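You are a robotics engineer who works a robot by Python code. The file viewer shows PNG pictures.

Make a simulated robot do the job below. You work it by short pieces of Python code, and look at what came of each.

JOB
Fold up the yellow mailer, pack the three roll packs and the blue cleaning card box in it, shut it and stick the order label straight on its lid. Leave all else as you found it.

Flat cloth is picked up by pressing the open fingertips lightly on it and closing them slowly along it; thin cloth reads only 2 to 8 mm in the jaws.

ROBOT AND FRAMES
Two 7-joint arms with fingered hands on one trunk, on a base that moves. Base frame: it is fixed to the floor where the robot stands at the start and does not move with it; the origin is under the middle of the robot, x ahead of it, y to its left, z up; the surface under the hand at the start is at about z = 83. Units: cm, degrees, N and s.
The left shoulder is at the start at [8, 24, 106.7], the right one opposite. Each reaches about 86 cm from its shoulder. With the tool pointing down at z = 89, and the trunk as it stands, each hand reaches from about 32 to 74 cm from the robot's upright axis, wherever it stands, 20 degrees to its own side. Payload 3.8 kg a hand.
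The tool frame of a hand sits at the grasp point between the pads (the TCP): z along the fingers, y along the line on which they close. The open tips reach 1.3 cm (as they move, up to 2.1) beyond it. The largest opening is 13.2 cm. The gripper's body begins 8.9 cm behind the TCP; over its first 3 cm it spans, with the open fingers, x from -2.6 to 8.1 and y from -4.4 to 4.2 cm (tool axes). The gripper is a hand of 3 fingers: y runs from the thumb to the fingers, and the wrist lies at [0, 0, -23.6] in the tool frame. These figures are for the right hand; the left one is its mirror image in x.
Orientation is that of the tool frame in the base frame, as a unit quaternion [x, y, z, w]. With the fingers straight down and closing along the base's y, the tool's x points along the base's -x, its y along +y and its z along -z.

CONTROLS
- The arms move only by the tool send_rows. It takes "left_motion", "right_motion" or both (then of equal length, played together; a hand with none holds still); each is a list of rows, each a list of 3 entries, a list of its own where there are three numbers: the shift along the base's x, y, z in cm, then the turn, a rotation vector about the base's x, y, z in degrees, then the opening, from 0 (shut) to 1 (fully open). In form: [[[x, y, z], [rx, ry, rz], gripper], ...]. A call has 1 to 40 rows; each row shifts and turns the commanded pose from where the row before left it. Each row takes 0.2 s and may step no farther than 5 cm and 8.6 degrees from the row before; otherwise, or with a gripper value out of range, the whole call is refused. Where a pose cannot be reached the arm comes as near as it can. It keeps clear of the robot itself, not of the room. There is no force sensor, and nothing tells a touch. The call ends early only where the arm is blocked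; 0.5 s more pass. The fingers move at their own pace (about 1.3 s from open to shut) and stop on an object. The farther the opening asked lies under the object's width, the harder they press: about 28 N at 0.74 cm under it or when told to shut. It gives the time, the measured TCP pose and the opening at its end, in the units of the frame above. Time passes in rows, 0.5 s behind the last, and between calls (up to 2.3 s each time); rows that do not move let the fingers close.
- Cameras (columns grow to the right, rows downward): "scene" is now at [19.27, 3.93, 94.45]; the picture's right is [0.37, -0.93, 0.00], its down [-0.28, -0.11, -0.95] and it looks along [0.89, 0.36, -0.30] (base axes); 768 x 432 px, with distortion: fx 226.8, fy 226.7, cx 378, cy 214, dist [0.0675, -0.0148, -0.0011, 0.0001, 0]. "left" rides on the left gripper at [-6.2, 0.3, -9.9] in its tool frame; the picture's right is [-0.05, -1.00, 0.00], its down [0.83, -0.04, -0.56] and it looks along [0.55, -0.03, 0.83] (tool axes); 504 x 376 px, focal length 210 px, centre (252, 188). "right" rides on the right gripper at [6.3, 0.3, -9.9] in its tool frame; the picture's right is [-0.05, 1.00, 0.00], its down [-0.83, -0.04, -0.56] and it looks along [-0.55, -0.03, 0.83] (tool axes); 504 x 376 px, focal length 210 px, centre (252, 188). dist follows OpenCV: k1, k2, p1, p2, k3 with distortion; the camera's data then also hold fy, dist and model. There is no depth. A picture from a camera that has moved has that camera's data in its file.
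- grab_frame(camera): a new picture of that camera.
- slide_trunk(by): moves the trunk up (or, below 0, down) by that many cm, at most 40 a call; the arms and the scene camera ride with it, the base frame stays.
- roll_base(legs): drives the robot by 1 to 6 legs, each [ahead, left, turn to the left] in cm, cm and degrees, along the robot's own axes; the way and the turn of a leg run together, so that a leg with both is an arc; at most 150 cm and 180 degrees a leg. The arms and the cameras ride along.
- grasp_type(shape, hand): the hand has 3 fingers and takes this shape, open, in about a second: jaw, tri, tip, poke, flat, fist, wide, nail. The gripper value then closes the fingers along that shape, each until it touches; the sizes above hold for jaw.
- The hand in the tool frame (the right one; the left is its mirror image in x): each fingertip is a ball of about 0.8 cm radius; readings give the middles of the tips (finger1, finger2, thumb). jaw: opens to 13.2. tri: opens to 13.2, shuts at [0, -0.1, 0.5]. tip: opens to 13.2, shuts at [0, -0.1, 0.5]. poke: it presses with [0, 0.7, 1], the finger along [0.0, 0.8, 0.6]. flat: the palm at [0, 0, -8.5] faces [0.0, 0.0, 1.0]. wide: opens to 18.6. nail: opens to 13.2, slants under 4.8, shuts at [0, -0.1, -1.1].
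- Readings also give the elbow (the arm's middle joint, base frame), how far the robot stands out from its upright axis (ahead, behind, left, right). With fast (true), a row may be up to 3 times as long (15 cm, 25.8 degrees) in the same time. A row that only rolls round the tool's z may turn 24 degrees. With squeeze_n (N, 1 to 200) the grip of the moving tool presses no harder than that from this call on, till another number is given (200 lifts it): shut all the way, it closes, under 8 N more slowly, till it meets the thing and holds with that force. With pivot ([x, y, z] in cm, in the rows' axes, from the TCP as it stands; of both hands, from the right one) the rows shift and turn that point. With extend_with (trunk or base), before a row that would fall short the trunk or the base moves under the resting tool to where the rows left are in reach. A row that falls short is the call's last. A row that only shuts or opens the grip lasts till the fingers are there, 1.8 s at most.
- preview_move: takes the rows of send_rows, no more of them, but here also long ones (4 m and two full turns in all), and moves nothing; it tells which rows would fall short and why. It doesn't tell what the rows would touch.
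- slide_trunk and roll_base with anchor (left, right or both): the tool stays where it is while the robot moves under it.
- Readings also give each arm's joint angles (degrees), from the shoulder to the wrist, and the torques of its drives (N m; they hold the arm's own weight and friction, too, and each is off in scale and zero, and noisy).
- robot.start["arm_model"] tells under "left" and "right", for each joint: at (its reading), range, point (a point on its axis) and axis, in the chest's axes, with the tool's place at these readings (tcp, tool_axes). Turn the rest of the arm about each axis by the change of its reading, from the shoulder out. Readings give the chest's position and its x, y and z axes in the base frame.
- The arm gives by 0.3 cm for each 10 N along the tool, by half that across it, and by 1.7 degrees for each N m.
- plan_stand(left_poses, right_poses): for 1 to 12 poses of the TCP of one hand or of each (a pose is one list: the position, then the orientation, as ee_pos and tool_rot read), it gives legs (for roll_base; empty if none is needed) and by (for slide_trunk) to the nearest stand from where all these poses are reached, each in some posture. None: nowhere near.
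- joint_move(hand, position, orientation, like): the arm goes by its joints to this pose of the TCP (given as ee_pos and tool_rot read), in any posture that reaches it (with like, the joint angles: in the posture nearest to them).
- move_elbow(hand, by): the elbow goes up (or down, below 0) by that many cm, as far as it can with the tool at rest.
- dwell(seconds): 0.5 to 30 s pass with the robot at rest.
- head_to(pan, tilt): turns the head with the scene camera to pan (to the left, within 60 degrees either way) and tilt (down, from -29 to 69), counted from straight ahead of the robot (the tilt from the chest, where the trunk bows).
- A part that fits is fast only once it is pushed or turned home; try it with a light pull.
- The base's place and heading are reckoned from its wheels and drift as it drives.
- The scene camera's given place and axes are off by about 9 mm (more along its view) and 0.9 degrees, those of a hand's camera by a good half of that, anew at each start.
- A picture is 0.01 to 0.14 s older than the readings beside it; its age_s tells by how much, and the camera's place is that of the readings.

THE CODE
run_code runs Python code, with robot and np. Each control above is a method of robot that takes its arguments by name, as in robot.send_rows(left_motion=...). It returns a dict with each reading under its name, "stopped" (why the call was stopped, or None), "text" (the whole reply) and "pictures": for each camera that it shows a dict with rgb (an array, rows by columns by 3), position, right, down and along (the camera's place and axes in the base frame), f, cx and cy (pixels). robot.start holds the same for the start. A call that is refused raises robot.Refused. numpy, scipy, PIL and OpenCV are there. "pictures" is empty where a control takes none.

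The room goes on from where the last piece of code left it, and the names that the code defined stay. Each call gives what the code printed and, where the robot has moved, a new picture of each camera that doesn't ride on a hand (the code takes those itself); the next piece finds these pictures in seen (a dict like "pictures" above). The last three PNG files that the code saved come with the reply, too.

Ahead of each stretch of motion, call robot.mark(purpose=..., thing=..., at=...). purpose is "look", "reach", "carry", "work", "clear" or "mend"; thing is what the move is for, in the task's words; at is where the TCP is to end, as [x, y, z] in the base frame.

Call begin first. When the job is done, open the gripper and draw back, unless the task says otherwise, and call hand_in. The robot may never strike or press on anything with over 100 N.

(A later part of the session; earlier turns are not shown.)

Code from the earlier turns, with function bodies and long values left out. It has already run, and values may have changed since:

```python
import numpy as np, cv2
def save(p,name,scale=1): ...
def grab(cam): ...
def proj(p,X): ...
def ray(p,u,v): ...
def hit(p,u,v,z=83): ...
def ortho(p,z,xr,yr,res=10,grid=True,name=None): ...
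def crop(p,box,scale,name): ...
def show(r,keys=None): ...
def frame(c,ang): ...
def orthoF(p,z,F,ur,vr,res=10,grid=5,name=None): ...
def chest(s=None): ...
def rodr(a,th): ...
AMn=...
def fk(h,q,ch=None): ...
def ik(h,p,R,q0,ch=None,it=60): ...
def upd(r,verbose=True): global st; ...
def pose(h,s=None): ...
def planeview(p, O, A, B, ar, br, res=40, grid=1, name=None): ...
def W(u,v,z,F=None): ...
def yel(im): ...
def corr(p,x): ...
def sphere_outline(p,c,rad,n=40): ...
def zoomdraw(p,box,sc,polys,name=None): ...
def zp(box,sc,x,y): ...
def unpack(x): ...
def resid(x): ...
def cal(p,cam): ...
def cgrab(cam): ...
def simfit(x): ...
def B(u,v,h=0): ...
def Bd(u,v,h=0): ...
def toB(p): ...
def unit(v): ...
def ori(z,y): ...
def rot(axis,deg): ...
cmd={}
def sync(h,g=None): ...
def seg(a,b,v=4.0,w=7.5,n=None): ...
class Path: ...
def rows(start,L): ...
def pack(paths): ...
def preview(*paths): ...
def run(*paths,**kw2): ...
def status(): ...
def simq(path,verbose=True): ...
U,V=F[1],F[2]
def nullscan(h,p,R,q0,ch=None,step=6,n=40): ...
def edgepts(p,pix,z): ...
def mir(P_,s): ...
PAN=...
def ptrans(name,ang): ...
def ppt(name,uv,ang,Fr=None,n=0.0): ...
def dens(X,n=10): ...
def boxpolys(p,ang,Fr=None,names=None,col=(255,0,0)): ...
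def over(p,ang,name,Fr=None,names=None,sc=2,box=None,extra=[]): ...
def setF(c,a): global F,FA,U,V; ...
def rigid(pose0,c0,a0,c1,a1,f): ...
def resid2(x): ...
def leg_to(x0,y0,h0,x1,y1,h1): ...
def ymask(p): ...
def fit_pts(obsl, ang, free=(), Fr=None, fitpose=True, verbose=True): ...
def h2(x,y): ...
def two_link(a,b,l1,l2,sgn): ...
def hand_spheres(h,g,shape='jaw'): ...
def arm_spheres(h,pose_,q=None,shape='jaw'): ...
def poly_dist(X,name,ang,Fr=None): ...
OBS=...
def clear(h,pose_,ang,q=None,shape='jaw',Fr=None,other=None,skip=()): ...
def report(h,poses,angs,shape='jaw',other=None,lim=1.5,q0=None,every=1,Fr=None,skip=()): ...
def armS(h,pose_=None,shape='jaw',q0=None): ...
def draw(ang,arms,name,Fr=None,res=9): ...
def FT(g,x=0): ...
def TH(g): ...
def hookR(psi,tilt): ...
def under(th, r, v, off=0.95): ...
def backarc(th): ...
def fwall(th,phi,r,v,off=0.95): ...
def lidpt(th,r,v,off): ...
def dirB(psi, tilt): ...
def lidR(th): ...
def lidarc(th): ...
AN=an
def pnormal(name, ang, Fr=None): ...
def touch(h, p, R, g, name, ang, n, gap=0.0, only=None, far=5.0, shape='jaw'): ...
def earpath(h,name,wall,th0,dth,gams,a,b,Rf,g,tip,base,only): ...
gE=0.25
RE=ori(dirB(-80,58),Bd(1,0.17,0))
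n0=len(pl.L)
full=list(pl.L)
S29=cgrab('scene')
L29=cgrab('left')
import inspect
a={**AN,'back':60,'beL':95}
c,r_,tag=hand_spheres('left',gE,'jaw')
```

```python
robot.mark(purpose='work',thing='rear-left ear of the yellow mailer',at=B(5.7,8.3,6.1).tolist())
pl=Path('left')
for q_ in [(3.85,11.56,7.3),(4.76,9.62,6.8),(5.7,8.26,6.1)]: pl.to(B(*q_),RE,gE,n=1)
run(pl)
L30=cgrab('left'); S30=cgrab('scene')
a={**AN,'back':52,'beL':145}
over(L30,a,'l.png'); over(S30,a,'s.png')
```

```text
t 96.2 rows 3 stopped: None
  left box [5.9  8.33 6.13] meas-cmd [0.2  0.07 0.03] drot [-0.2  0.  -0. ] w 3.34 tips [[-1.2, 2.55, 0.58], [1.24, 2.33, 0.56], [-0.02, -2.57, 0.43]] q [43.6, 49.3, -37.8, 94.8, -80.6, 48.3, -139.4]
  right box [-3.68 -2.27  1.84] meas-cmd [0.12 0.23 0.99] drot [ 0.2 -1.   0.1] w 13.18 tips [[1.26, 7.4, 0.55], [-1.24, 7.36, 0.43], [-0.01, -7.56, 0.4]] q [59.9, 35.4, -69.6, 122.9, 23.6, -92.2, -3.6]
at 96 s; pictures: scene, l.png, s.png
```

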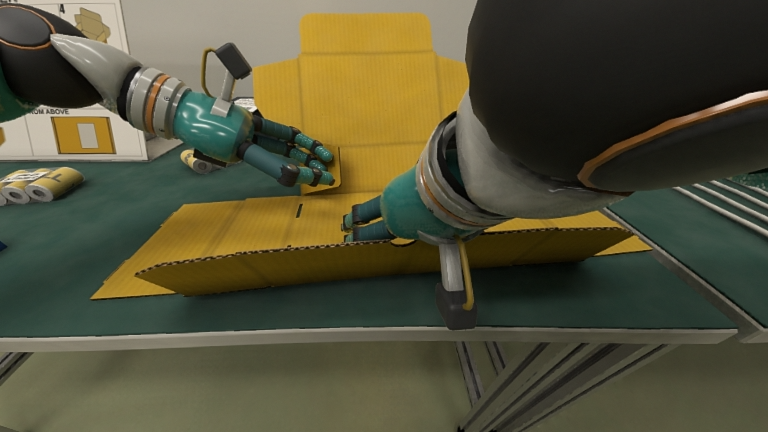

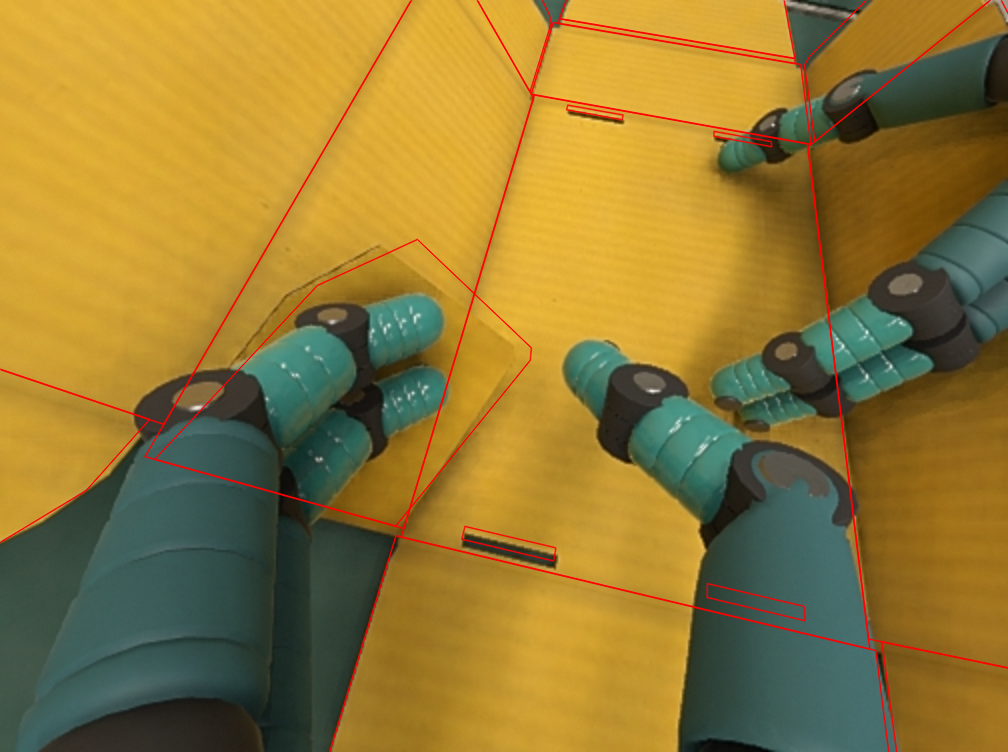

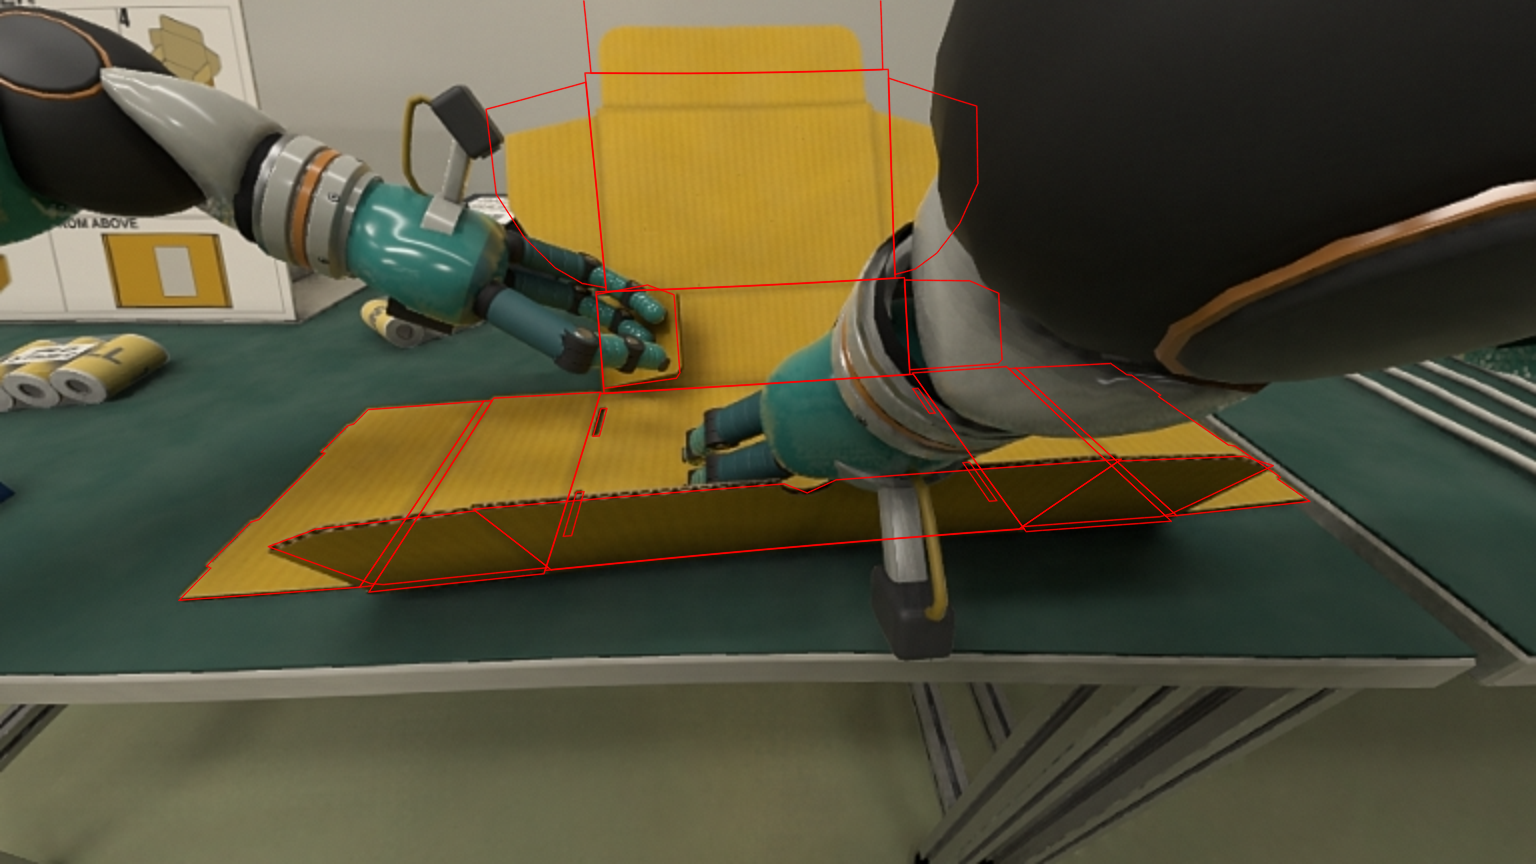

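```python
obs=[(L30,'beL',(14.7086,20.833),h2(379,247)),(L30,'beL',(15.9134,18.3732),h2(287,297)),(L30,'beL',(8.85,20.72),h2(515,345)),
 (S30,'lid',(32.881,11.9978),h2(598,109)),(S30,'lid',(32.881,-11.9978),h2(870,103)),(S30,'back',(16.5158,-12.8),h2(902,283))]
f,fa,a=fit_pts(obs,{**AN,'back':45,'beL':150},free=('back','beL'),fitpose=False)
```

```text
du,dv,da [0. 0. 0.] {'back': np.float64(43.8), 'beL': np.float64(144.1)} res [-0.7 -6.1 -3.2 -5.4  3.2  0.3 -0.2 -0.8  1.7 -0.2 -1.7 -0.2]
at 96 s; pictures: none, as the robot has not moved
```

```python
A1={**AN,'beL':75}
gF=0.05
def Rf(ga):
    t=np.clip(ga/135,0,1); psi=-62-30*t
    return ori(dirB(psi,56),Bd(-np.sin(np.radians(psi)),np.cos(np.radians(psi)),0))
gams=[-14,0,15,30,45,60,75,90,105,120,130,140]
P_,A_=earpath('left','feL','front',71,5,gams,5.0,5.0,Rf,gF,np.array([0,0,1.0]),A1,None)
oth=armS('right',cmd['right'])
q=report('left',P_,A_,other=oth,lim=1.5)
import inspect
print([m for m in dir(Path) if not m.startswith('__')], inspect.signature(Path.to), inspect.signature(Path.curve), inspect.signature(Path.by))
print(OBS)
```

```text
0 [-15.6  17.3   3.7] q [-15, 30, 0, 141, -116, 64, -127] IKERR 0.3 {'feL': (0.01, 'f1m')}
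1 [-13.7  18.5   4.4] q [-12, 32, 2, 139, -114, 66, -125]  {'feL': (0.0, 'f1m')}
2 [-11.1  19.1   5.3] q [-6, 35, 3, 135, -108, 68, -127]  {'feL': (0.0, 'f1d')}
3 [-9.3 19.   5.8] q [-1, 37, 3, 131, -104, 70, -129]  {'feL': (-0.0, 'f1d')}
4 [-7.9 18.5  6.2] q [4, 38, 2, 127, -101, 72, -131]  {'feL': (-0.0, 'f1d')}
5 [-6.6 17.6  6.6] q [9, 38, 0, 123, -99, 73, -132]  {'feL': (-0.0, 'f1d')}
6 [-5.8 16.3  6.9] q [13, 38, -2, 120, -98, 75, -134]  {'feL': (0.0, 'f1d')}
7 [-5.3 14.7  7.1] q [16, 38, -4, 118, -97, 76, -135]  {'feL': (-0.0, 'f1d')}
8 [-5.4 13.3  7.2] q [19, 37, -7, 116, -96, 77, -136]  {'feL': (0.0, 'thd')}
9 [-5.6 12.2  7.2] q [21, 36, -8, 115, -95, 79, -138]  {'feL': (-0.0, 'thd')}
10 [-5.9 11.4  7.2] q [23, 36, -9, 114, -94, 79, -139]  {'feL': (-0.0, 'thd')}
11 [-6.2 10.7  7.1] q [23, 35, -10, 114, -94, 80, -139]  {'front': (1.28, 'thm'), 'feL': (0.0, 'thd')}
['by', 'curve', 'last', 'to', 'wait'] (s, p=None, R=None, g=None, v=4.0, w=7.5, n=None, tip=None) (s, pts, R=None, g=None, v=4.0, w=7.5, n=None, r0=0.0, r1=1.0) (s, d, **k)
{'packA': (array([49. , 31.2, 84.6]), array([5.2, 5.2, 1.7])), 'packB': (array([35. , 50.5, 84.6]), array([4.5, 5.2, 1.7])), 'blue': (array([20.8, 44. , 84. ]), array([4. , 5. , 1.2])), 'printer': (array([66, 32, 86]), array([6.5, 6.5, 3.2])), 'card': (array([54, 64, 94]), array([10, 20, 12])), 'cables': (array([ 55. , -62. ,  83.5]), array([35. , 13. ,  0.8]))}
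at 96 s; pictures: none, as the robot has not moved
```

```python
def RfL(ga):
    t=np.clip(ga/110,0,1); psi=-70-20*t; tilt=54-12*np.clip((ga-30)/110,0,1)
    return ori(dirB(psi,tilt),Bd(-np.sin(np.radians(psi)),np.cos(np.radians(psi)),0))
def ear_pose(h,name,ga,wall,wa,g,a,b,R,base):
    s=1 if name.endswith('L') else -1; su=-1 if wall=='front' else 1
    an={**base,wall:wa,name:ga}; X=ppt(name,(su*(8.33+a),s*(12.8+b)),an)[0]; n=-pnormal(name,an)
    return (touch(h,X-R@FT(g,0),R,g,name,an,n,only='f'),R,g),an
plan=[(-9,71,.05),(0,71,.05),(15,75,.05),(30,76,.05),(45,75,.08),(60,74,.2),(75,73,.33),(90,72,.44),(105,72,.46),(120,72,.43),(135,76,.33),(150,80,.2),(165,85,.08),(176,88,0.0)]
P_=[];A_=[]
for ga,wa,g in plan:
    ps,an=ear_pose('left','feL',ga,'front',wa,g,4.9,4.8,RfL(ga),A1); P_.append(ps);A_.append(an)
q=report('left',P_,A_,other=oth,lim=1.5)
for ps in P_: print(toB(ps[0]+ps[1]@TH(ps[2])).round(1),toB(ps[0]+ps[1]@FT(ps[2],0)).round(1))
```

```text
0 [-15.7  16.9   3.6] q [5, 76, -33, 140, -117, 25, -103]  {'feL': (0.0, 'f1m')}
1 [-14.4  17.6   4. ] q [7, 79, -34, 138, -112, 23, -106]  {'feL': (0.0, 'f1m')}
2 [-12.   18.1   4.9] q [16, 82, -39, 134, -94, 22, -120]  {'feL': (0.01, 'f1m')}
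3 [-10.1  18.    5.4] q [21, 81, -39, 130, -83, 26, -130]  {'feL': (0.0, 'f1m')}
4 [-9.  17.6  5.8] q [25, 79, -40, 127, -81, 31, -131]  {'feL': (0.0, 'f1d')}
5 [-8.8 16.8  6.1] q [29, 78, -41, 126, -81, 35, -131]  {'feL': (-0.0, 'f1d')}
6 [-8.8 15.9  6.4] q [33, 76, -42, 126, -82, 39, -129]  {'feL': (0.0, 'f1d')}
7 [-9.1 14.8  6.7] q [36, 74, -43, 126, -84, 43, -128]  {'feL': (0.0, 'f1d')}
8 [-8.9 13.6  6.8] q [40, 71, -45, 125, -85, 46, -127]  {'front': (1.31, 'thd'), 'feL': (0.0, 'f1d')}
9 [-8.8 12.2  6.8] q [43, 69, -47, 125, -88, 49, -123]  {'front': (0.78, 'thd'), 'feL': (-0.0, 'f1d')}
10 [-8.2 10.8  6.4] q [46, 66, -49, 123, -91, 51, -119]  {'front': (0.25, 'thd'), 'feL': (0.0, 'f1d')}
11 [-7.8  9.7  6. ] q [48, 63, -50, 122, -93, 52, -117]  {'front': (-0.31, 'thd'), 'feL': (0.0, 'f1d')}
12 [-7.8  8.8  5.7] q [48, 62, -51, 122, -95, 52, -116]  {'front': (-0.66, 'thd'), 'feL': (-0.0, 'f1d')}
13 [-8.   8.4  5.5] q [48, 61, -51, 122, -96, 52, -115]  {'front': (-0.71, 'thd'), 'feL': (-0.16, 'thd')}
[-16.7  16.1   3.3] [-14.5  16.9   3.3]
[-15.4  16.8   3.8] [-13.2  17.6   3.7]
[-13.   17.4   4.7] [-10.7  18.1   4.6]
[-11.1  17.4   5.2] [-8.8 17.9  5.1]
[-10.3  16.9   5.5] [-7.6 17.5  5.5]
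[-10.9  16.2   5.8] [-6.6 16.8  5.8]
[-11.8  15.2   6.1] [-5.8 15.8  6.1]
[-12.8  14.2   6.4] [-5.3 14.6  6.4]
[-12.8  13.2   6.5] [-5.  13.3  6.4]
[-12.5  11.9   6.5] [-5.1 11.8  6.4]
[-11.2  10.5   6.1] [-5.2 10.5  6. ]
[-10.    9.4   5.7] [-5.7  9.3  5.7]
[-9.1  8.5  5.3] [-6.4  8.5  5.3]
[-8.8  8.1  5.2] [-7.1  8.1  5.2]
at 96 s; pictures: none, as the robot has not moved
```

```python
pl=Path('left')
pl.to(B(3.9,11.4,7.1),RE,0.22,n=1)
pl.curve([B(1.5,16.5,8.0),B(-3,22.5,8.5),B(-13,26.5,7.8),B(-17.5,21.5,5.2),P_[1][0]+Bd(-0.7,0.3,0)],P_[1][1],0.05,v=3.6)
n1=len(pl.L)
for ps in P_[2:10]: pl.to(*ps,n=1)
angs=[{**A1,'beL':110}]+[A1]*(n1-1)+A_[2:10]
q=report('left',pl.L,angs,other=oth,lim=1.6)
preview(pl)
```

```text
0 [ 3.9 11.4  7.1] q [39, 55, -35, 100, -78, 49, -140]  {'beL': (-0.79, 'f1d')}
1 [ 2.2 14.4  7.6] q [35, 60, -32, 105, -76, 48, -140]  {'beL': (-0.75, 'f1d')}
2 [-0.  17.2  7.8] q [29, 65, -29, 110, -75, 46, -140]  {}
3 [-2.7 19.5  7.9] q [22, 70, -25, 115, -73, 43, -141]  {}
4 [-5.7 21.3  7.7] q [13, 75, -21, 121, -71, 40, -142]  {}
5 [-9.  22.5  7.3] q [4, 79, -17, 126, -71, 35, -143]  {'feL': (0.25, 'thd')}
6 [-12.5  22.6   6.6] q [-4, 82, -15, 132, -73, 29, -141]  {'feL': (0.66, 'f1d')}
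7 [-15.2  21.    5.3] q [-4, 84, -22, 137, -87, 21, -130]  {}
8 [-15.1  17.9   4. ] q [2, 77, -28, 139, -110, 26, -109]  {'feL': (0.7, 'f1m')}
9 [-12.   18.1   4.9] q [12, 79, -32, 134, -95, 26, -120]  {'feL': (0.01, 'f1m')}
10 [-10.1  18.    5.4] q [17, 78, -33, 129, -85, 30, -129]  {'feL': (0.0, 'f1m')}
11 [-9.  17.6  5.8] q [21, 76, -34, 127, -83, 35, -130]  {'feL': (0.0, 'f1d')}
12 [-8.8 16.8  6.1] q [25, 75, -35, 126, -83, 39, -130]  {'feL': (-0.0, 'f1d')}
13 [-8.8 15.9  6.4] q [29, 73, -37, 126, -84, 43, -129]  {'feL': (0.0, 'f1d')}
14 [-9.1 14.8  6.7] q [33, 72, -38, 126, -85, 46, -127]  {'feL': (0.0, 'f1d')}
15 [-8.9 13.6  6.8] q [37, 69, -40, 125, -86, 50, -126]  {'front': (1.31, 'thd'), 'feL': (0.0, 'f1d')}
16 [-8.8 12.2  6.8] q [40, 67, -42, 124, -89, 52, -123]  {'front': (0.78, 'thd'), 'feL': (-0.0, 'f1d')}
17 rows: every row is in reach
left fingertips at the last pose, as now bent (base frame): [[25.2, 4.6, 90.2], [24.7, 6.2, 88.6], [20.0, 4.3, 89.5]]
at 96 s; pictures: scene
```

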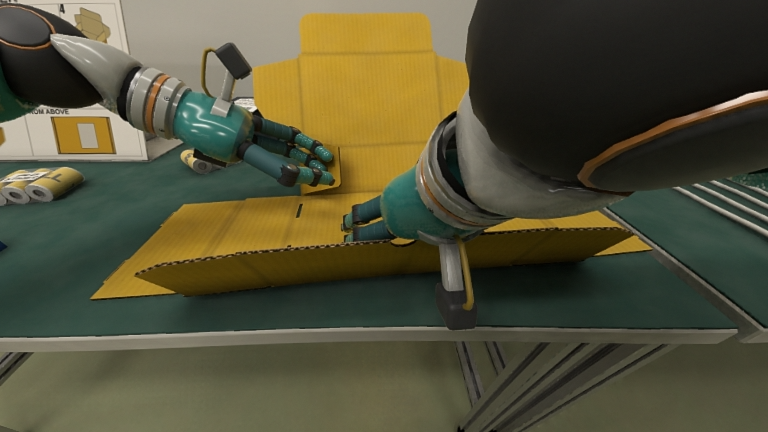

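```python
pl=Path('left')
pl.to(B(3.9,11.4,7.1),RE,0.22,n=1)
pl.curve([B(1.5,17,8.0),B(-3,24.5,8.8),B(-13,28.5,8.2),B(-18,22,5.2),P_[1][0]+Bd(-0.7,0.3,0)],P_[1][1],0.05,v=3.8)
n1=len(pl.L)
q=report('left',pl.L,A1,other=oth,lim=1.6,skip=('beL',))
for ps in P_[2:10]: pl.to(*ps,n=1)
robot.mark(purpose='work',thing='front-left ear of the yellow mailer',at=P_[9][0].tolist())
run(pl)
L31=cgrab('left'); S31=cgrab('scene')
over(L31,A_[9],'l.png'); over(S31,A_[9],'s.png')
```

```text
0 [ 3.9 11.4  7.1] q [39, 55, -35, 100, -78, 49, -140]  {}
1 [ 2.4 14.4  7.5] q [35, 59, -32, 104, -76, 48, -140]  {}
2 [ 0.6 17.2  7.9] q [30, 64, -29, 109, -74, 47, -141]  {}
3 [-1.7 19.7  8. ] q [23, 69, -25, 113, -71, 45, -142]  {}
4 [-4.3 21.9  8. ] q [15, 73, -20, 118, -69, 43, -144]  {}
5 [-7.3 23.4  7.8] q [6, 78, -16, 122, -67, 39, -146]  {}
6 [-10.6  24.    7.3] q [-4, 81, -12, 128, -67, 34, -147]  {}
7 [-13.7  23.3   6.4] q [-10, 83, -12, 133, -72, 27, -144]  {}
8 [-15.7  20.9   5.1] q [-4, 85, -23, 138, -89, 20, -129]  {}
9 [-15.1  17.9   4. ] q [2, 77, -29, 139, -110, 26, -109]  {'feL': (0.7, 'f1m')}
t 100.3 rows 18 stopped: None
  left box [-8.63 12.23  6.82] meas-cmd [0.17 0.06 0.05] drot [-0.1 -0.   0.3] w 6.07 tips [[-1.24, 4.59, 0.41], [1.18, 3.53, 0.55], [0.04, -3.71, 0.45]] q [37.7, 64.8, -39.4, 124.1, -90.3, 54.4, -122.7]
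  right box [-3.67 -2.3   1.84] meas-cmd [0.13 0.2  0.99] drot [ 0.2 -1.   0.1] w 13.11 tips [[1.26, 7.4, 0.55], [-1.24, 7.36, 0.43], [-0.01, -7.56, 0.4]] q [59.8, 35.4, -69.6, 122.8, 23.7, -92.1, -3.6]
at 101 s; pictures: scene, l.png, s.png
```

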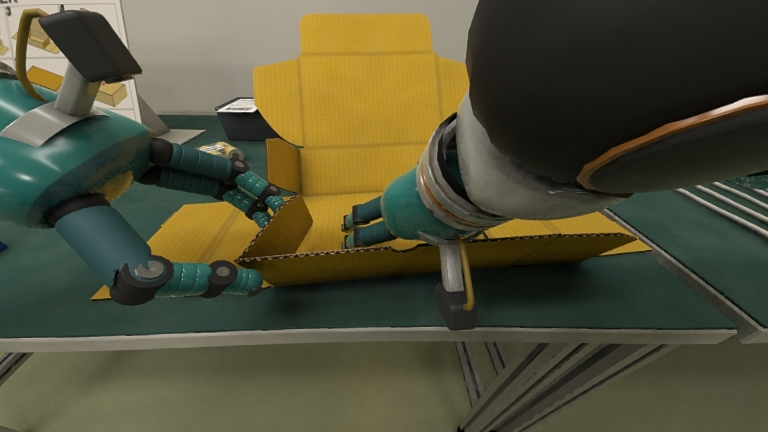

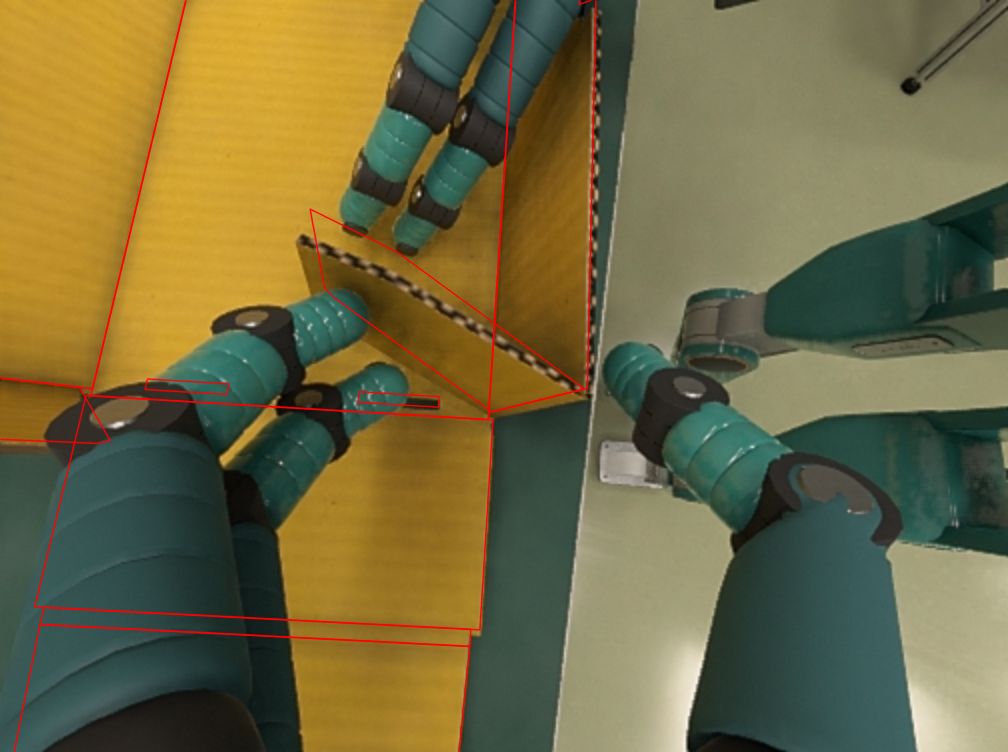

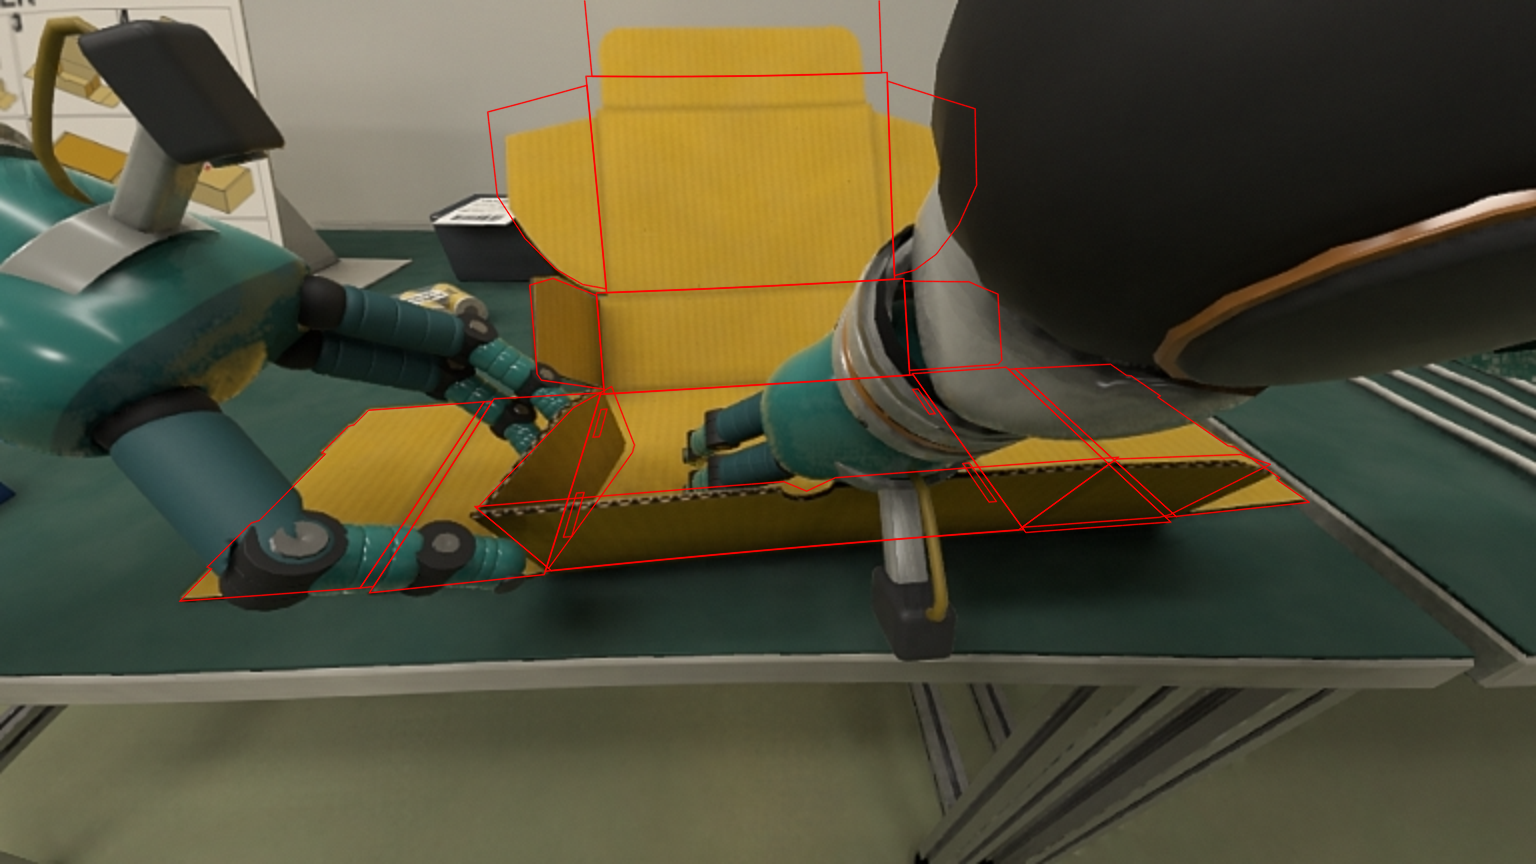

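```python
for i,ps in enumerate(full): print(i,toB(ps[0]).round(1),round(ps[2],2))
AN['back']=44.0; A1={**AN,'beL':73}
A2={**A1,'front':88,'feL':176}
RER=ori(dirB(80,58),Bd(1,-0.17,0))
planR=[(-6,44),(0,45),(12,54),(28,62),(45,66),(62,66),(80,63),(97,59),(115,53),(132,48),(146,43)]
PR=[];AR=[]
for ga,wa in planR:
    ps,an=ear_pose('right','beR',ga,'back',wa,0.25,4.9,5.4,RER,A2); PR.append(ps);AR.append(an)
q=report('right',PR,AR,lim=1.5,q0=[37,57,-32,102,75,-50,140])
print(AMn['right']['rng'],AMn['left']['rng'])
```

```text
0 [12.4 23.6 12.3] 0.47
1 [11.8 24.5  9.9] 0.41
2 [11.1 24.7  7.4] 0.36
3 [10.6 24.2  4.9] 0.3
4 [10.5 22.7  2.8] 0.25
5 [10.5 20.9  2.6] 0.25
6 [10.5 19.2  2.5] 0.25
7 [ 7.1 19.4  4.2] 0.25
8 [ 5.7 19.1  4.9] 0.25
9 [ 4.5 18.4  5.6] 0.25
10 [ 3.6 17.2  6.4] 0.25
11 [ 3.2 15.5  7.2] 0.25
12 [ 3.2 13.6  7.6] 0.25
13 [ 3.8 11.6  7.7] 0.25
14 [4.8 9.6 7.3] 0.25
15 [5.7 8.3 6.6] 0.25
0 [ 11.1 -17.9   2. ] q [56, 37, -28, 43, 109, -79, -1]  {'beR': (0.01, 'f1m'), 'oR': (0.74, 'thd'), 'table': (-0.06, 'f2d')}
1 [ 10.6 -18.2   2.6] q [55, 38, -28, 46, 109, -79, 1]  {'beR': (0.0, 'f1d'), 'oR': (1.33, 'thd'), 'table': (0.55, 'f2d')}
2 [  9.1 -18.4   4.2] q [52, 41, -27, 56, 109, -78, 6]  {'beR': (-0.0, 'f1d')}
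3 [  7.1 -18.3   5.3] q [48, 45, -26, 65, 110, -77, 10]  {'beR': (-0.0, 'f1d')}
4 [  5.4 -17.8   6. ] q [45, 47, -25, 72, 110, -75, 14]  {'beR': (-0.0, 'f1d')}
5 [  4.2 -16.8   6.6] q [43, 48, -25, 77, 110, -73, 17]  {'beR': (0.0, 'f1d')}
6 [  3.5 -15.4   7.1] q [42, 48, -25, 81, 109, -72, 20]  {'beR': (-0.0, 'f1d')}
7 [  3.6 -13.7   7.5] q [43, 47, -26, 83, 108, -70, 22]  {'beR': (0.0, 'f1d')}
8 [  4.4 -11.7   7.7] q [45, 45, -27, 83, 106, -69, 24]  {'beR': (-0.0, 'f1d')}
9 [  5.6 -10.    7.3] q [47, 43, -29, 80, 105, -68, 24]  {'beR': (-0.0, 'f1d')}
10 [ 6.6 -9.   6.8] q [48, 41, -30, 77, 104, -68, 24]  {'beR': (-0.0, 'f2d')}
[[ -66.  170.]
 [ -23.  147.]
 [-147.  147.]
 [   2.  144.]
 [-164.  164.]
 [-115.  115.]
 [-172.  172.]] [[ -66.  170.]
 [ -23.  147.]
 [-147.  147.]
 [   2.  144.]
 [-164.  164.]
 [-115.  115.]
 [-172.  172.]]
at 101 s; pictures: none, as the robot has not moved
```

```python
planR=[(-6,44,5.8),(0,45,5.7),(12,54,5.5),(28,62,5.3),(45,66,5.1),(62,66,5.0),(80,63,4.9),(97,59,4.8),(115,53,4.6),(132,48,4.5),(146,43,4.4)]
PR=[];AR=[]
for ga,wa,aa in planR:
    ps,an=ear_pose('right','beR',ga,'back',wa,0.25,aa,5.4,RER,A2); PR.append(ps);AR.append(an)
print([toB(p[0]).round(1).tolist() for p in PR])
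pr=Path('right'); R0=cmd['right'][1]
pr.to(B(-4.2,-2.5,4.5),R0,1.0,n=1)
pr.curve([B(-5.5,-4,13),B(-3,-14,19),B(8,-25,15),B(11.8,-25.5,6.0)],RER,0.25,v=4.0,w=8.3)
pr.curve([B(11.9,-24,2.9),B(11.9,-21,2.6),PR[0][0]+Bd(0,-0.5,0.05)],RER,0.25,v=2.8)
print(len(pr.L))
RP=ori(dirB(-90,42),U)
pl=Path('left'); pl.wait(3)
for q_,g in (((-8.5,10.9,6.4),.33),((-8.3,9.8,6.0),.2),((-8.3,8.9,5.7),.08),((-8.4,8.4,5.4),0)): pl.to(B(*q_),RP,g,n=1)
pl.wait(6); pl.by(Bd(0,0,-0.45),n=2); pl.wait(len(pr.L)-len(pl.L))
angs=[{**A1,'feL':115}]*4+[{**A1,'feL':150,'front':80}]*2+[A2]*(len(pr.L)-6)
q=report('right',pr.L,angs,other=[armS('left',ps) for ps in pl.L],lim=2.0)
preview(pl,pr)
```

```text
[[11.7, -18.0, 2.8], [11.1, -18.2, 3.2], [9.4, -18.4, 4.6], [7.3, -18.3, 5.7], [5.5, -17.8, 6.2], [4.2, -16.8, 6.7], [3.5, -15.4, 7.1], [3.5, -13.7, 7.4], [4.2, -11.7, 7.4], [5.3, -10.0, 7.0], [6.3, -9.0, 6.4]]
20
0 [-4.2 -2.5  4.5] q [62, 36, -67, 126, 28, -96, -4]  {'front': (1.44, 'f1p')}
1 [-4.4 -3.1  6.7] q [62, 38, -60, 127, 36, -97, -1]  {}
2 [-4.4 -4.2  8.8] q [61, 39, -53, 127, 44, -98, 1]  {}
3 [-4.2 -5.7 10.7] q [60, 42, -47, 126, 52, -98, 3]  {}
4 [-3.6 -7.4 12.2] q [59, 44, -40, 124, 59, -97, 4]  {}
5 [-2.8 -9.3 13.3] q [58, 46, -35, 121, 66, -96, 5]  {}
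6 [ -1.8 -11.2  14.2] q [56, 48, -30, 117, 72, -95, 5]  {}
7 [ -0.7 -13.2  14.7] q [55, 49, -26, 111, 77, -94, 4]  {}
8 [  0.6 -15.2  14.8] q [54, 50, -23, 105, 81, -93, 3]  {}
9 [  2.  -17.1  14.7] q [53, 50, -21, 98, 85, -93, 3]  {}
10 [  3.5 -18.9  14.3] q [53, 50, -19, 91, 88, -93, 2]  {}
11 [  5.  -20.5  13.6] q [53, 49, -18, 82, 91, -93, 1]  {}
12 [  6.5 -22.   12.7] q [54, 47, -17, 74, 93, -93, 0]  {}
13 [  8.  -23.4  11.4] q [55, 45, -16, 64, 95, -93, -1]  {}
14 [  9.4 -24.4   9.9] q [57, 43, -16, 53, 96, -93, -3]  {}
15 [ 10.7 -25.2   8.1] q [60, 41, -15, 40, 97, -93, -5]  {}
16 [ 11.8 -25.5   6. ] q [66, 37, -15, 22, 98, -93, -11]  {}
17 [ 11.9 -23.8   3.9] q [64, 35, -16, 22, 98, -91, -11]  {'beR': (1.82, 'thd'), 'table': (1.81, 'f2d')}
18 [ 11.8 -21.2   2.9] q [60, 34, -16, 31, 98, -88, -7]  {'beR': (0.14, 'thd'), 'oR': (1.74, 'thd'), 'table': (0.8, 'f2d')}
19 [ 11.7 -18.5   2.8] q [57, 33, -16, 40, 97, -85, -1]  {'beR': (0.21, 'thd'), 'oR': (1.62, 'thd'), 'table': (0.73, 'f2d')}
20 rows: every row is in reach
left fingertips at the last pose, as now bent (base frame): [[27.5, 1.2, 88.4], [27.1, 3.0, 86.8], [20.2, 0.5, 87.7]]
right fingertips at the last pose, as now bent (base frame): [[56.8, -18.2, 86.5], [56.9, -19.5, 84.4], [42.0, -19.9, 85.5]]
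at 101 s; pictures: scene
```

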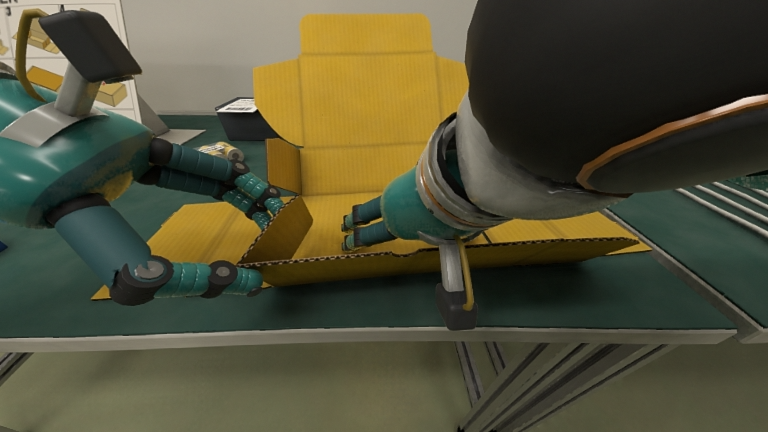

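```python
RER=ori(dirB(70,56),Bd(0.94,-0.34,0)); gR=0.3
PR=[];AR=[]
for ga,wa,aa in planR:
    ps,an=ear_pose('right','beR',ga,'back',wa,gR,aa,5.4,RER,A2); PR.append(ps);AR.append(an)
print([toB(p[0]).round(1).tolist() for p in PR])
pr=Path('right')
pr.to(B(-4.2,-2.5,4.5),R0,1.0,n=1)
pr.curve([B(-5.5,-4,13),B(-3,-14,18),B(7,-25,14),B(10.6,-24.3,6.0)],RER,gR,v=4.0,w=8.3)
pr.curve([B(11.1,-23,3.0),B(11.2,-20.5,2.8),PR[0][0]+Bd(0,-0.5,0.05)],RER,gR,v=2.8)
pl=Path('left'); pl.wait(3)
for q_,g in (((-8.5,10.9,6.4),.33),((-8.3,9.8,6.0),.2),((-8.3,8.9,5.7),.08),((-8.4,8.4,5.4),0)): pl.to(B(*q_),RP,g,n=1)
pl.wait(6); pl.by(Bd(0,0,-0.45),n=2); pl.wait(len(pr.L)-len(pl.L))
angs=[{**A1,'feL':115}]*4+[{**A1,'feL':150,'front':80}]*2+[A2]*(len(pr.L)-6)
q=report('right',pr.L,angs,other=[armS('left',ps) for ps in pl.L],lim=2.0)
q=report('right',PR,AR,lim=1.5,q0=q)
```

```text
[[11.4, -17.4, 2.7], [10.9, -17.6, 3.2], [9.1, -17.8, 4.7], [7.0, -17.7, 5.7], [5.2, -17.2, 6.2], [3.9, -16.2, 6.7], [3.3, -14.8, 7.1], [3.2, -13.2, 7.5], [3.9, -11.2, 7.5], [5.0, -9.5, 7.0], [6.0, -8.4, 6.4]]
0 [-4.2 -2.5  4.5] q [62, 36, -67, 126, 28, -96, -4]  {'front': (1.44, 'f1p')}
1 [-4.4 -3.1  6.6] q [61, 37, -60, 127, 35, -97, 0]  {}
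2 [-4.5 -4.1  8.6] q [61, 39, -54, 128, 42, -98, 3]  {}
3 [-4.2 -5.5 10.3] q [59, 41, -47, 127, 49, -98, 5]  {}
4 [-3.8 -7.2 11.7] q [58, 44, -41, 126, 56, -97, 7]  {}
5 [-3.1 -9.  12.8] q [56, 46, -35, 123, 62, -96, 9]  {}
6 [ -2.2 -10.9  13.6] q [54, 48, -30, 120, 67, -94, 10]  {}
7 [ -1.2 -12.8  14. ] q [52, 49, -26, 116, 72, -93, 10]  {}
8 [ -0.  -14.7  14.2] q [50, 50, -22, 111, 76, -92, 10]  {}
9 [  1.2 -16.5  14.1] q [49, 50, -19, 105, 80, -90, 11]  {}
10 [  2.6 -18.3  13.7] q [48, 50, -16, 99, 83, -90, 11]  {}
11 [  4.  -19.9  13.1] q [47, 49, -14, 93, 86, -89, 11]  {}
12 [  5.4 -21.4  12.2] q [47, 48, -13, 86, 88, -88, 11]  {}
13 [  6.8 -22.6  11.1] q [47, 46, -12, 79, 90, -87, 12]  {}
14 [  8.2 -23.6   9.7] q [47, 44, -11, 71, 92, -86, 12]  {}
15 [  9.5 -24.2   7.9] q [48, 42, -10, 64, 93, -84, 13]  {}
16 [ 10.6 -24.3   6. ] q [48, 40, -9, 58, 94, -82, 14]  {}
17 [ 11.  -22.8   4. ] q [48, 38, -10, 56, 93, -80, 12]  {'beR': (1.25, 'f1d'), 'table': (1.88, 'f2d')}
18 [ 11.2 -20.5   3. ] q [47, 36, -11, 58, 92, -78, 14]  {'beR': (0.61, 'f1d'), 'oR': (1.66, 'thd'), 'table': (0.89, 'f2d')}
19 [ 11.4 -17.9   2.8] q [47, 34, -12, 60, 91, -76, 16]  {'beR': (0.41, 'thd'), 'oR': (1.5, 'thd'), 'table': (0.69, 'f2d')}
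0 [ 11.4 -17.4   2.7] q [47, 33, -12, 61, 90, -76, 17]  {'beR': (0.0, 'f1d'), 'oR': (1.45, 'thd'), 'table': (0.64, 'f2d')}
1 [ 10.9 -17.6   3.2] q [46, 34, -12, 63, 90, -76, 18]  {'beR': (0.0, 'f1d'), 'table': (1.13, 'f2d')}
2 [  9.1 -17.8   4.7] q [42, 36, -11, 71, 91, -76, 23]  {'beR': (0.0, 'f1d')}
3 [  7.  -17.7   5.7] q [39, 38, -10, 79, 91, -76, 27]  {'beR': (-0.0, 'f1d')}
4 [  5.2 -17.2   6.2] q [36, 39, -9, 85, 91, -76, 30]  {'beR': (-0.0, 'f1d')}
5 [  3.9 -16.2   6.7] q [34, 40, -9, 89, 90, -75, 33]  {'beR': (0.0, 'f1d')}
6 [  3.3 -14.8   7.1] q [33, 39, -10, 92, 89, -74, 36]  {'beR': (-0.0, 'f1d')}
7 [  3.2 -13.2   7.5] q [34, 38, -11, 94, 87, -73, 38]  {'beR': (0.0, 'f1d')}
8 [  3.9 -11.2   7.5] q [36, 37, -13, 94, 86, -72, 40]  {'beR': (-0.0, 'f1d')}
9 [ 5.  -9.5  7. ] q [37, 35, -15, 92, 84, -71, 40]  {'beR': (-0.0, 'f1d')}
10 [ 6.  -8.4  6.4] q [39, 33, -16, 89, 83, -70, 39]  {'beR': (-0.0, 'f2d')}
at 101 s; pictures: none, as the robot has not moved
```

```python
robot.mark(purpose='reach',thing='rear-right ear of the yellow mailer (left hand takes hold of the front wall)',at=pr.L[-1][0].tolist())
run(pl,pr,squeeze_n=20)
L32=cgrab('left'); S32=cgrab('scene'); R32=cgrab('right')
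over(L32,A2,'l.png'); over(S32,A2,'s.png'); over(R32,A2,'r.png')
```

```text
t 105.5 rows 20 stopped: None
  left box [-8.09  8.28  5.14] meas-cmd [ 0.31 -0.12  0.19] drot [-0.2 -0.2 -0.1] w 1.12 tips [[-1.23, 0.84, 0.31], [1.26, 0.88, 0.36], [0.01, -1.03, 0.17]] q [42.6, 57.6, -44.5, 121.8, -98.3, 56.7, -116.3]
  right box [ 11.54 -18.03   2.84] meas-cmd [ 0.09 -0.14  0.08] drot [-0.  -0.1 -0.5] w 3.96 tips [[1.2, 2.46, 0.39], [-1.21, 3.29, 0.59], [0.11, -2.81, 0.38]] q [46.1, 33.3, -11.0, 61.3, 89.4, -76.0, 16.8]
at 105 s; pictures: scene, l.png, s.png, r.png
```

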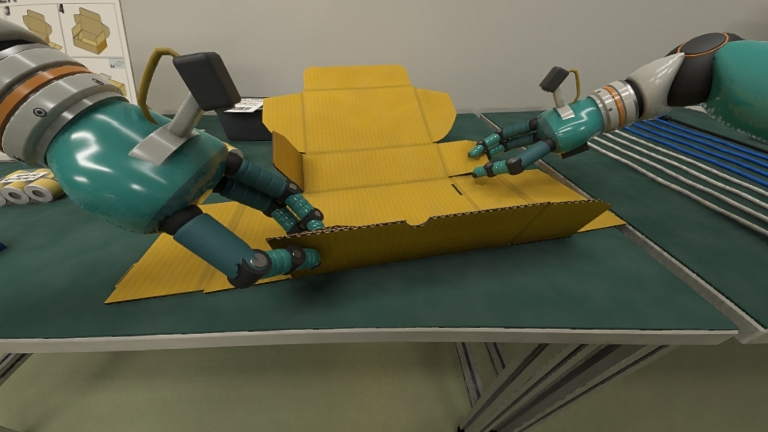

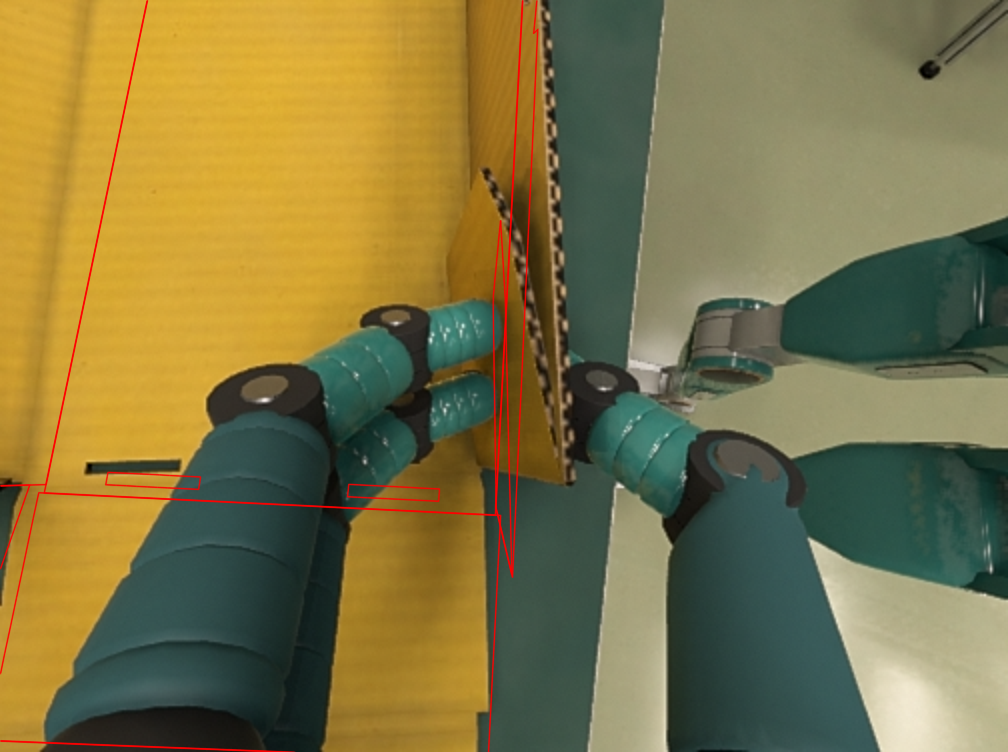

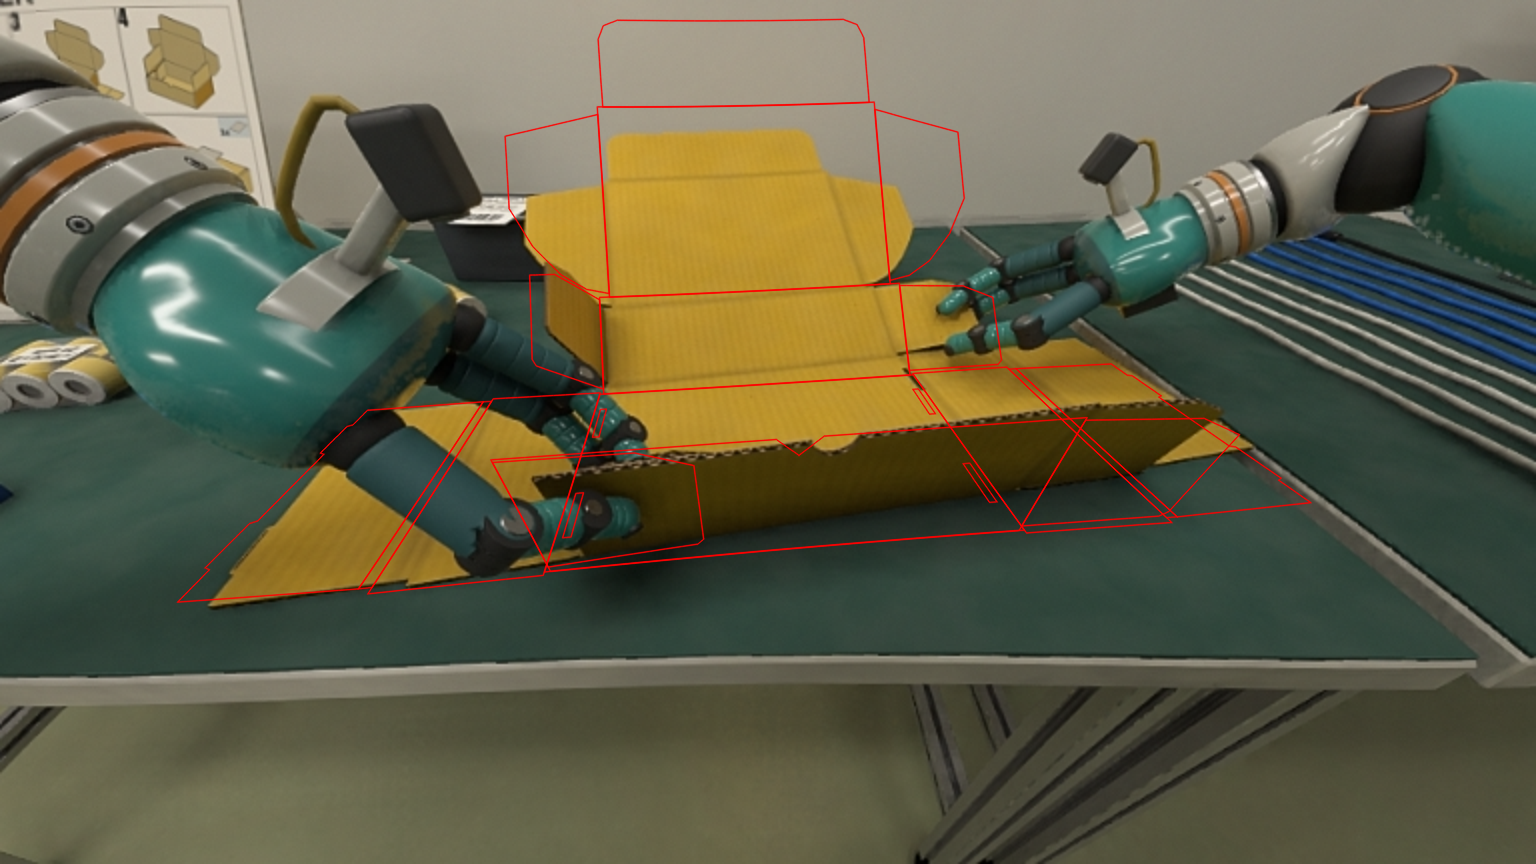

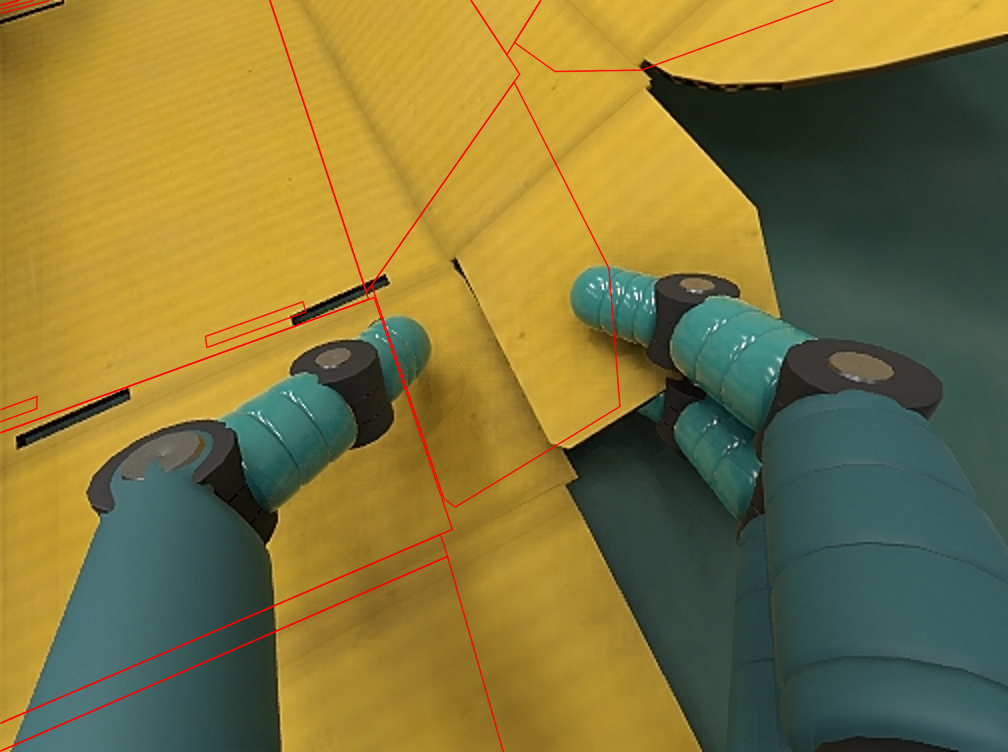

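```python
obs=[(S32,'iL',(-7.88,29.87),h2(209,605)),(S32,'iR',(-7.88,-29.87),h2(1252,448)),(S32,'front',(-16.4656,12.8),h2(532,479)),
 (S32,'lid',(32.881,11.9978),h2(607,183)),(S32,'lid',(32.881,-11.9978),h2(828,171)),(S32,'feR',(-14.7086,-20.833),h2(1221,410)),
 (R32,'oR',(8.534,-21.2848),h2(578,481)),(R32,'base',(8.33,-13.0),h2(452,260)),(R32,'beR',(14.7086,-20.833),h2(757,208)),(R32,'beR',(16.315,-12.8),h2(648,88)),
 (R32,'base',(6.17,-12.47),h2(387,279)),(R32,'base',(2.76,-12.47),h2(292,320)),(R32,'base',(-2.76,-12.47),h2(129,393)),(R32,'base',(-6.17,-12.47),h2(18,443)),
 (L32,'base',(6.17,12.47),h2(87,468)),(L32,'base',(2.76,12.47),h2(180,465)),(L32,'front',(-16.4656,12.8),h2(571,485)),(L32,'feL',(-14.7086,20.833),h2(484,170))]
f,fa,a=fit_pts(obs,{**A2,'back':30,'feL':168,'pitch':0},free=('back','front','feL','beR','pitch'))
print(f[0],fa)
over(S32,a,'s.png',Fr=f); over(R32,a,'r.png',Fr=f); over(L32,a,'l.png',Fr=f)
```

```text
du,dv,da [ 1.99 -0.77  4.81] {'back': np.float64(25.3), 'front': np.float64(73.4), 'feL': np.float64(172.2), 'beR': np.float64(33.6), 'pitch': np.float64(0.0)} res [-2.2  1.2  2.   0.4 -1.2  0.7 -1.5 -0.9 -0.2  0.3  2.2 -0.4 -1.8 -2.8
 -1.   3.7 -0.2  0.1 -1.9  5.2  0.6  1.   1.8  0.8  1.9 -0.1  2.7 -1.1
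 -2.   0.4 -1.7  0.3 -0.6 -0.7  0.  -2.8]
[35.93288927 -4.93871268  0.        ] 18.510060556732125
at 105 s; pictures: s.png, r.png, l.png
```

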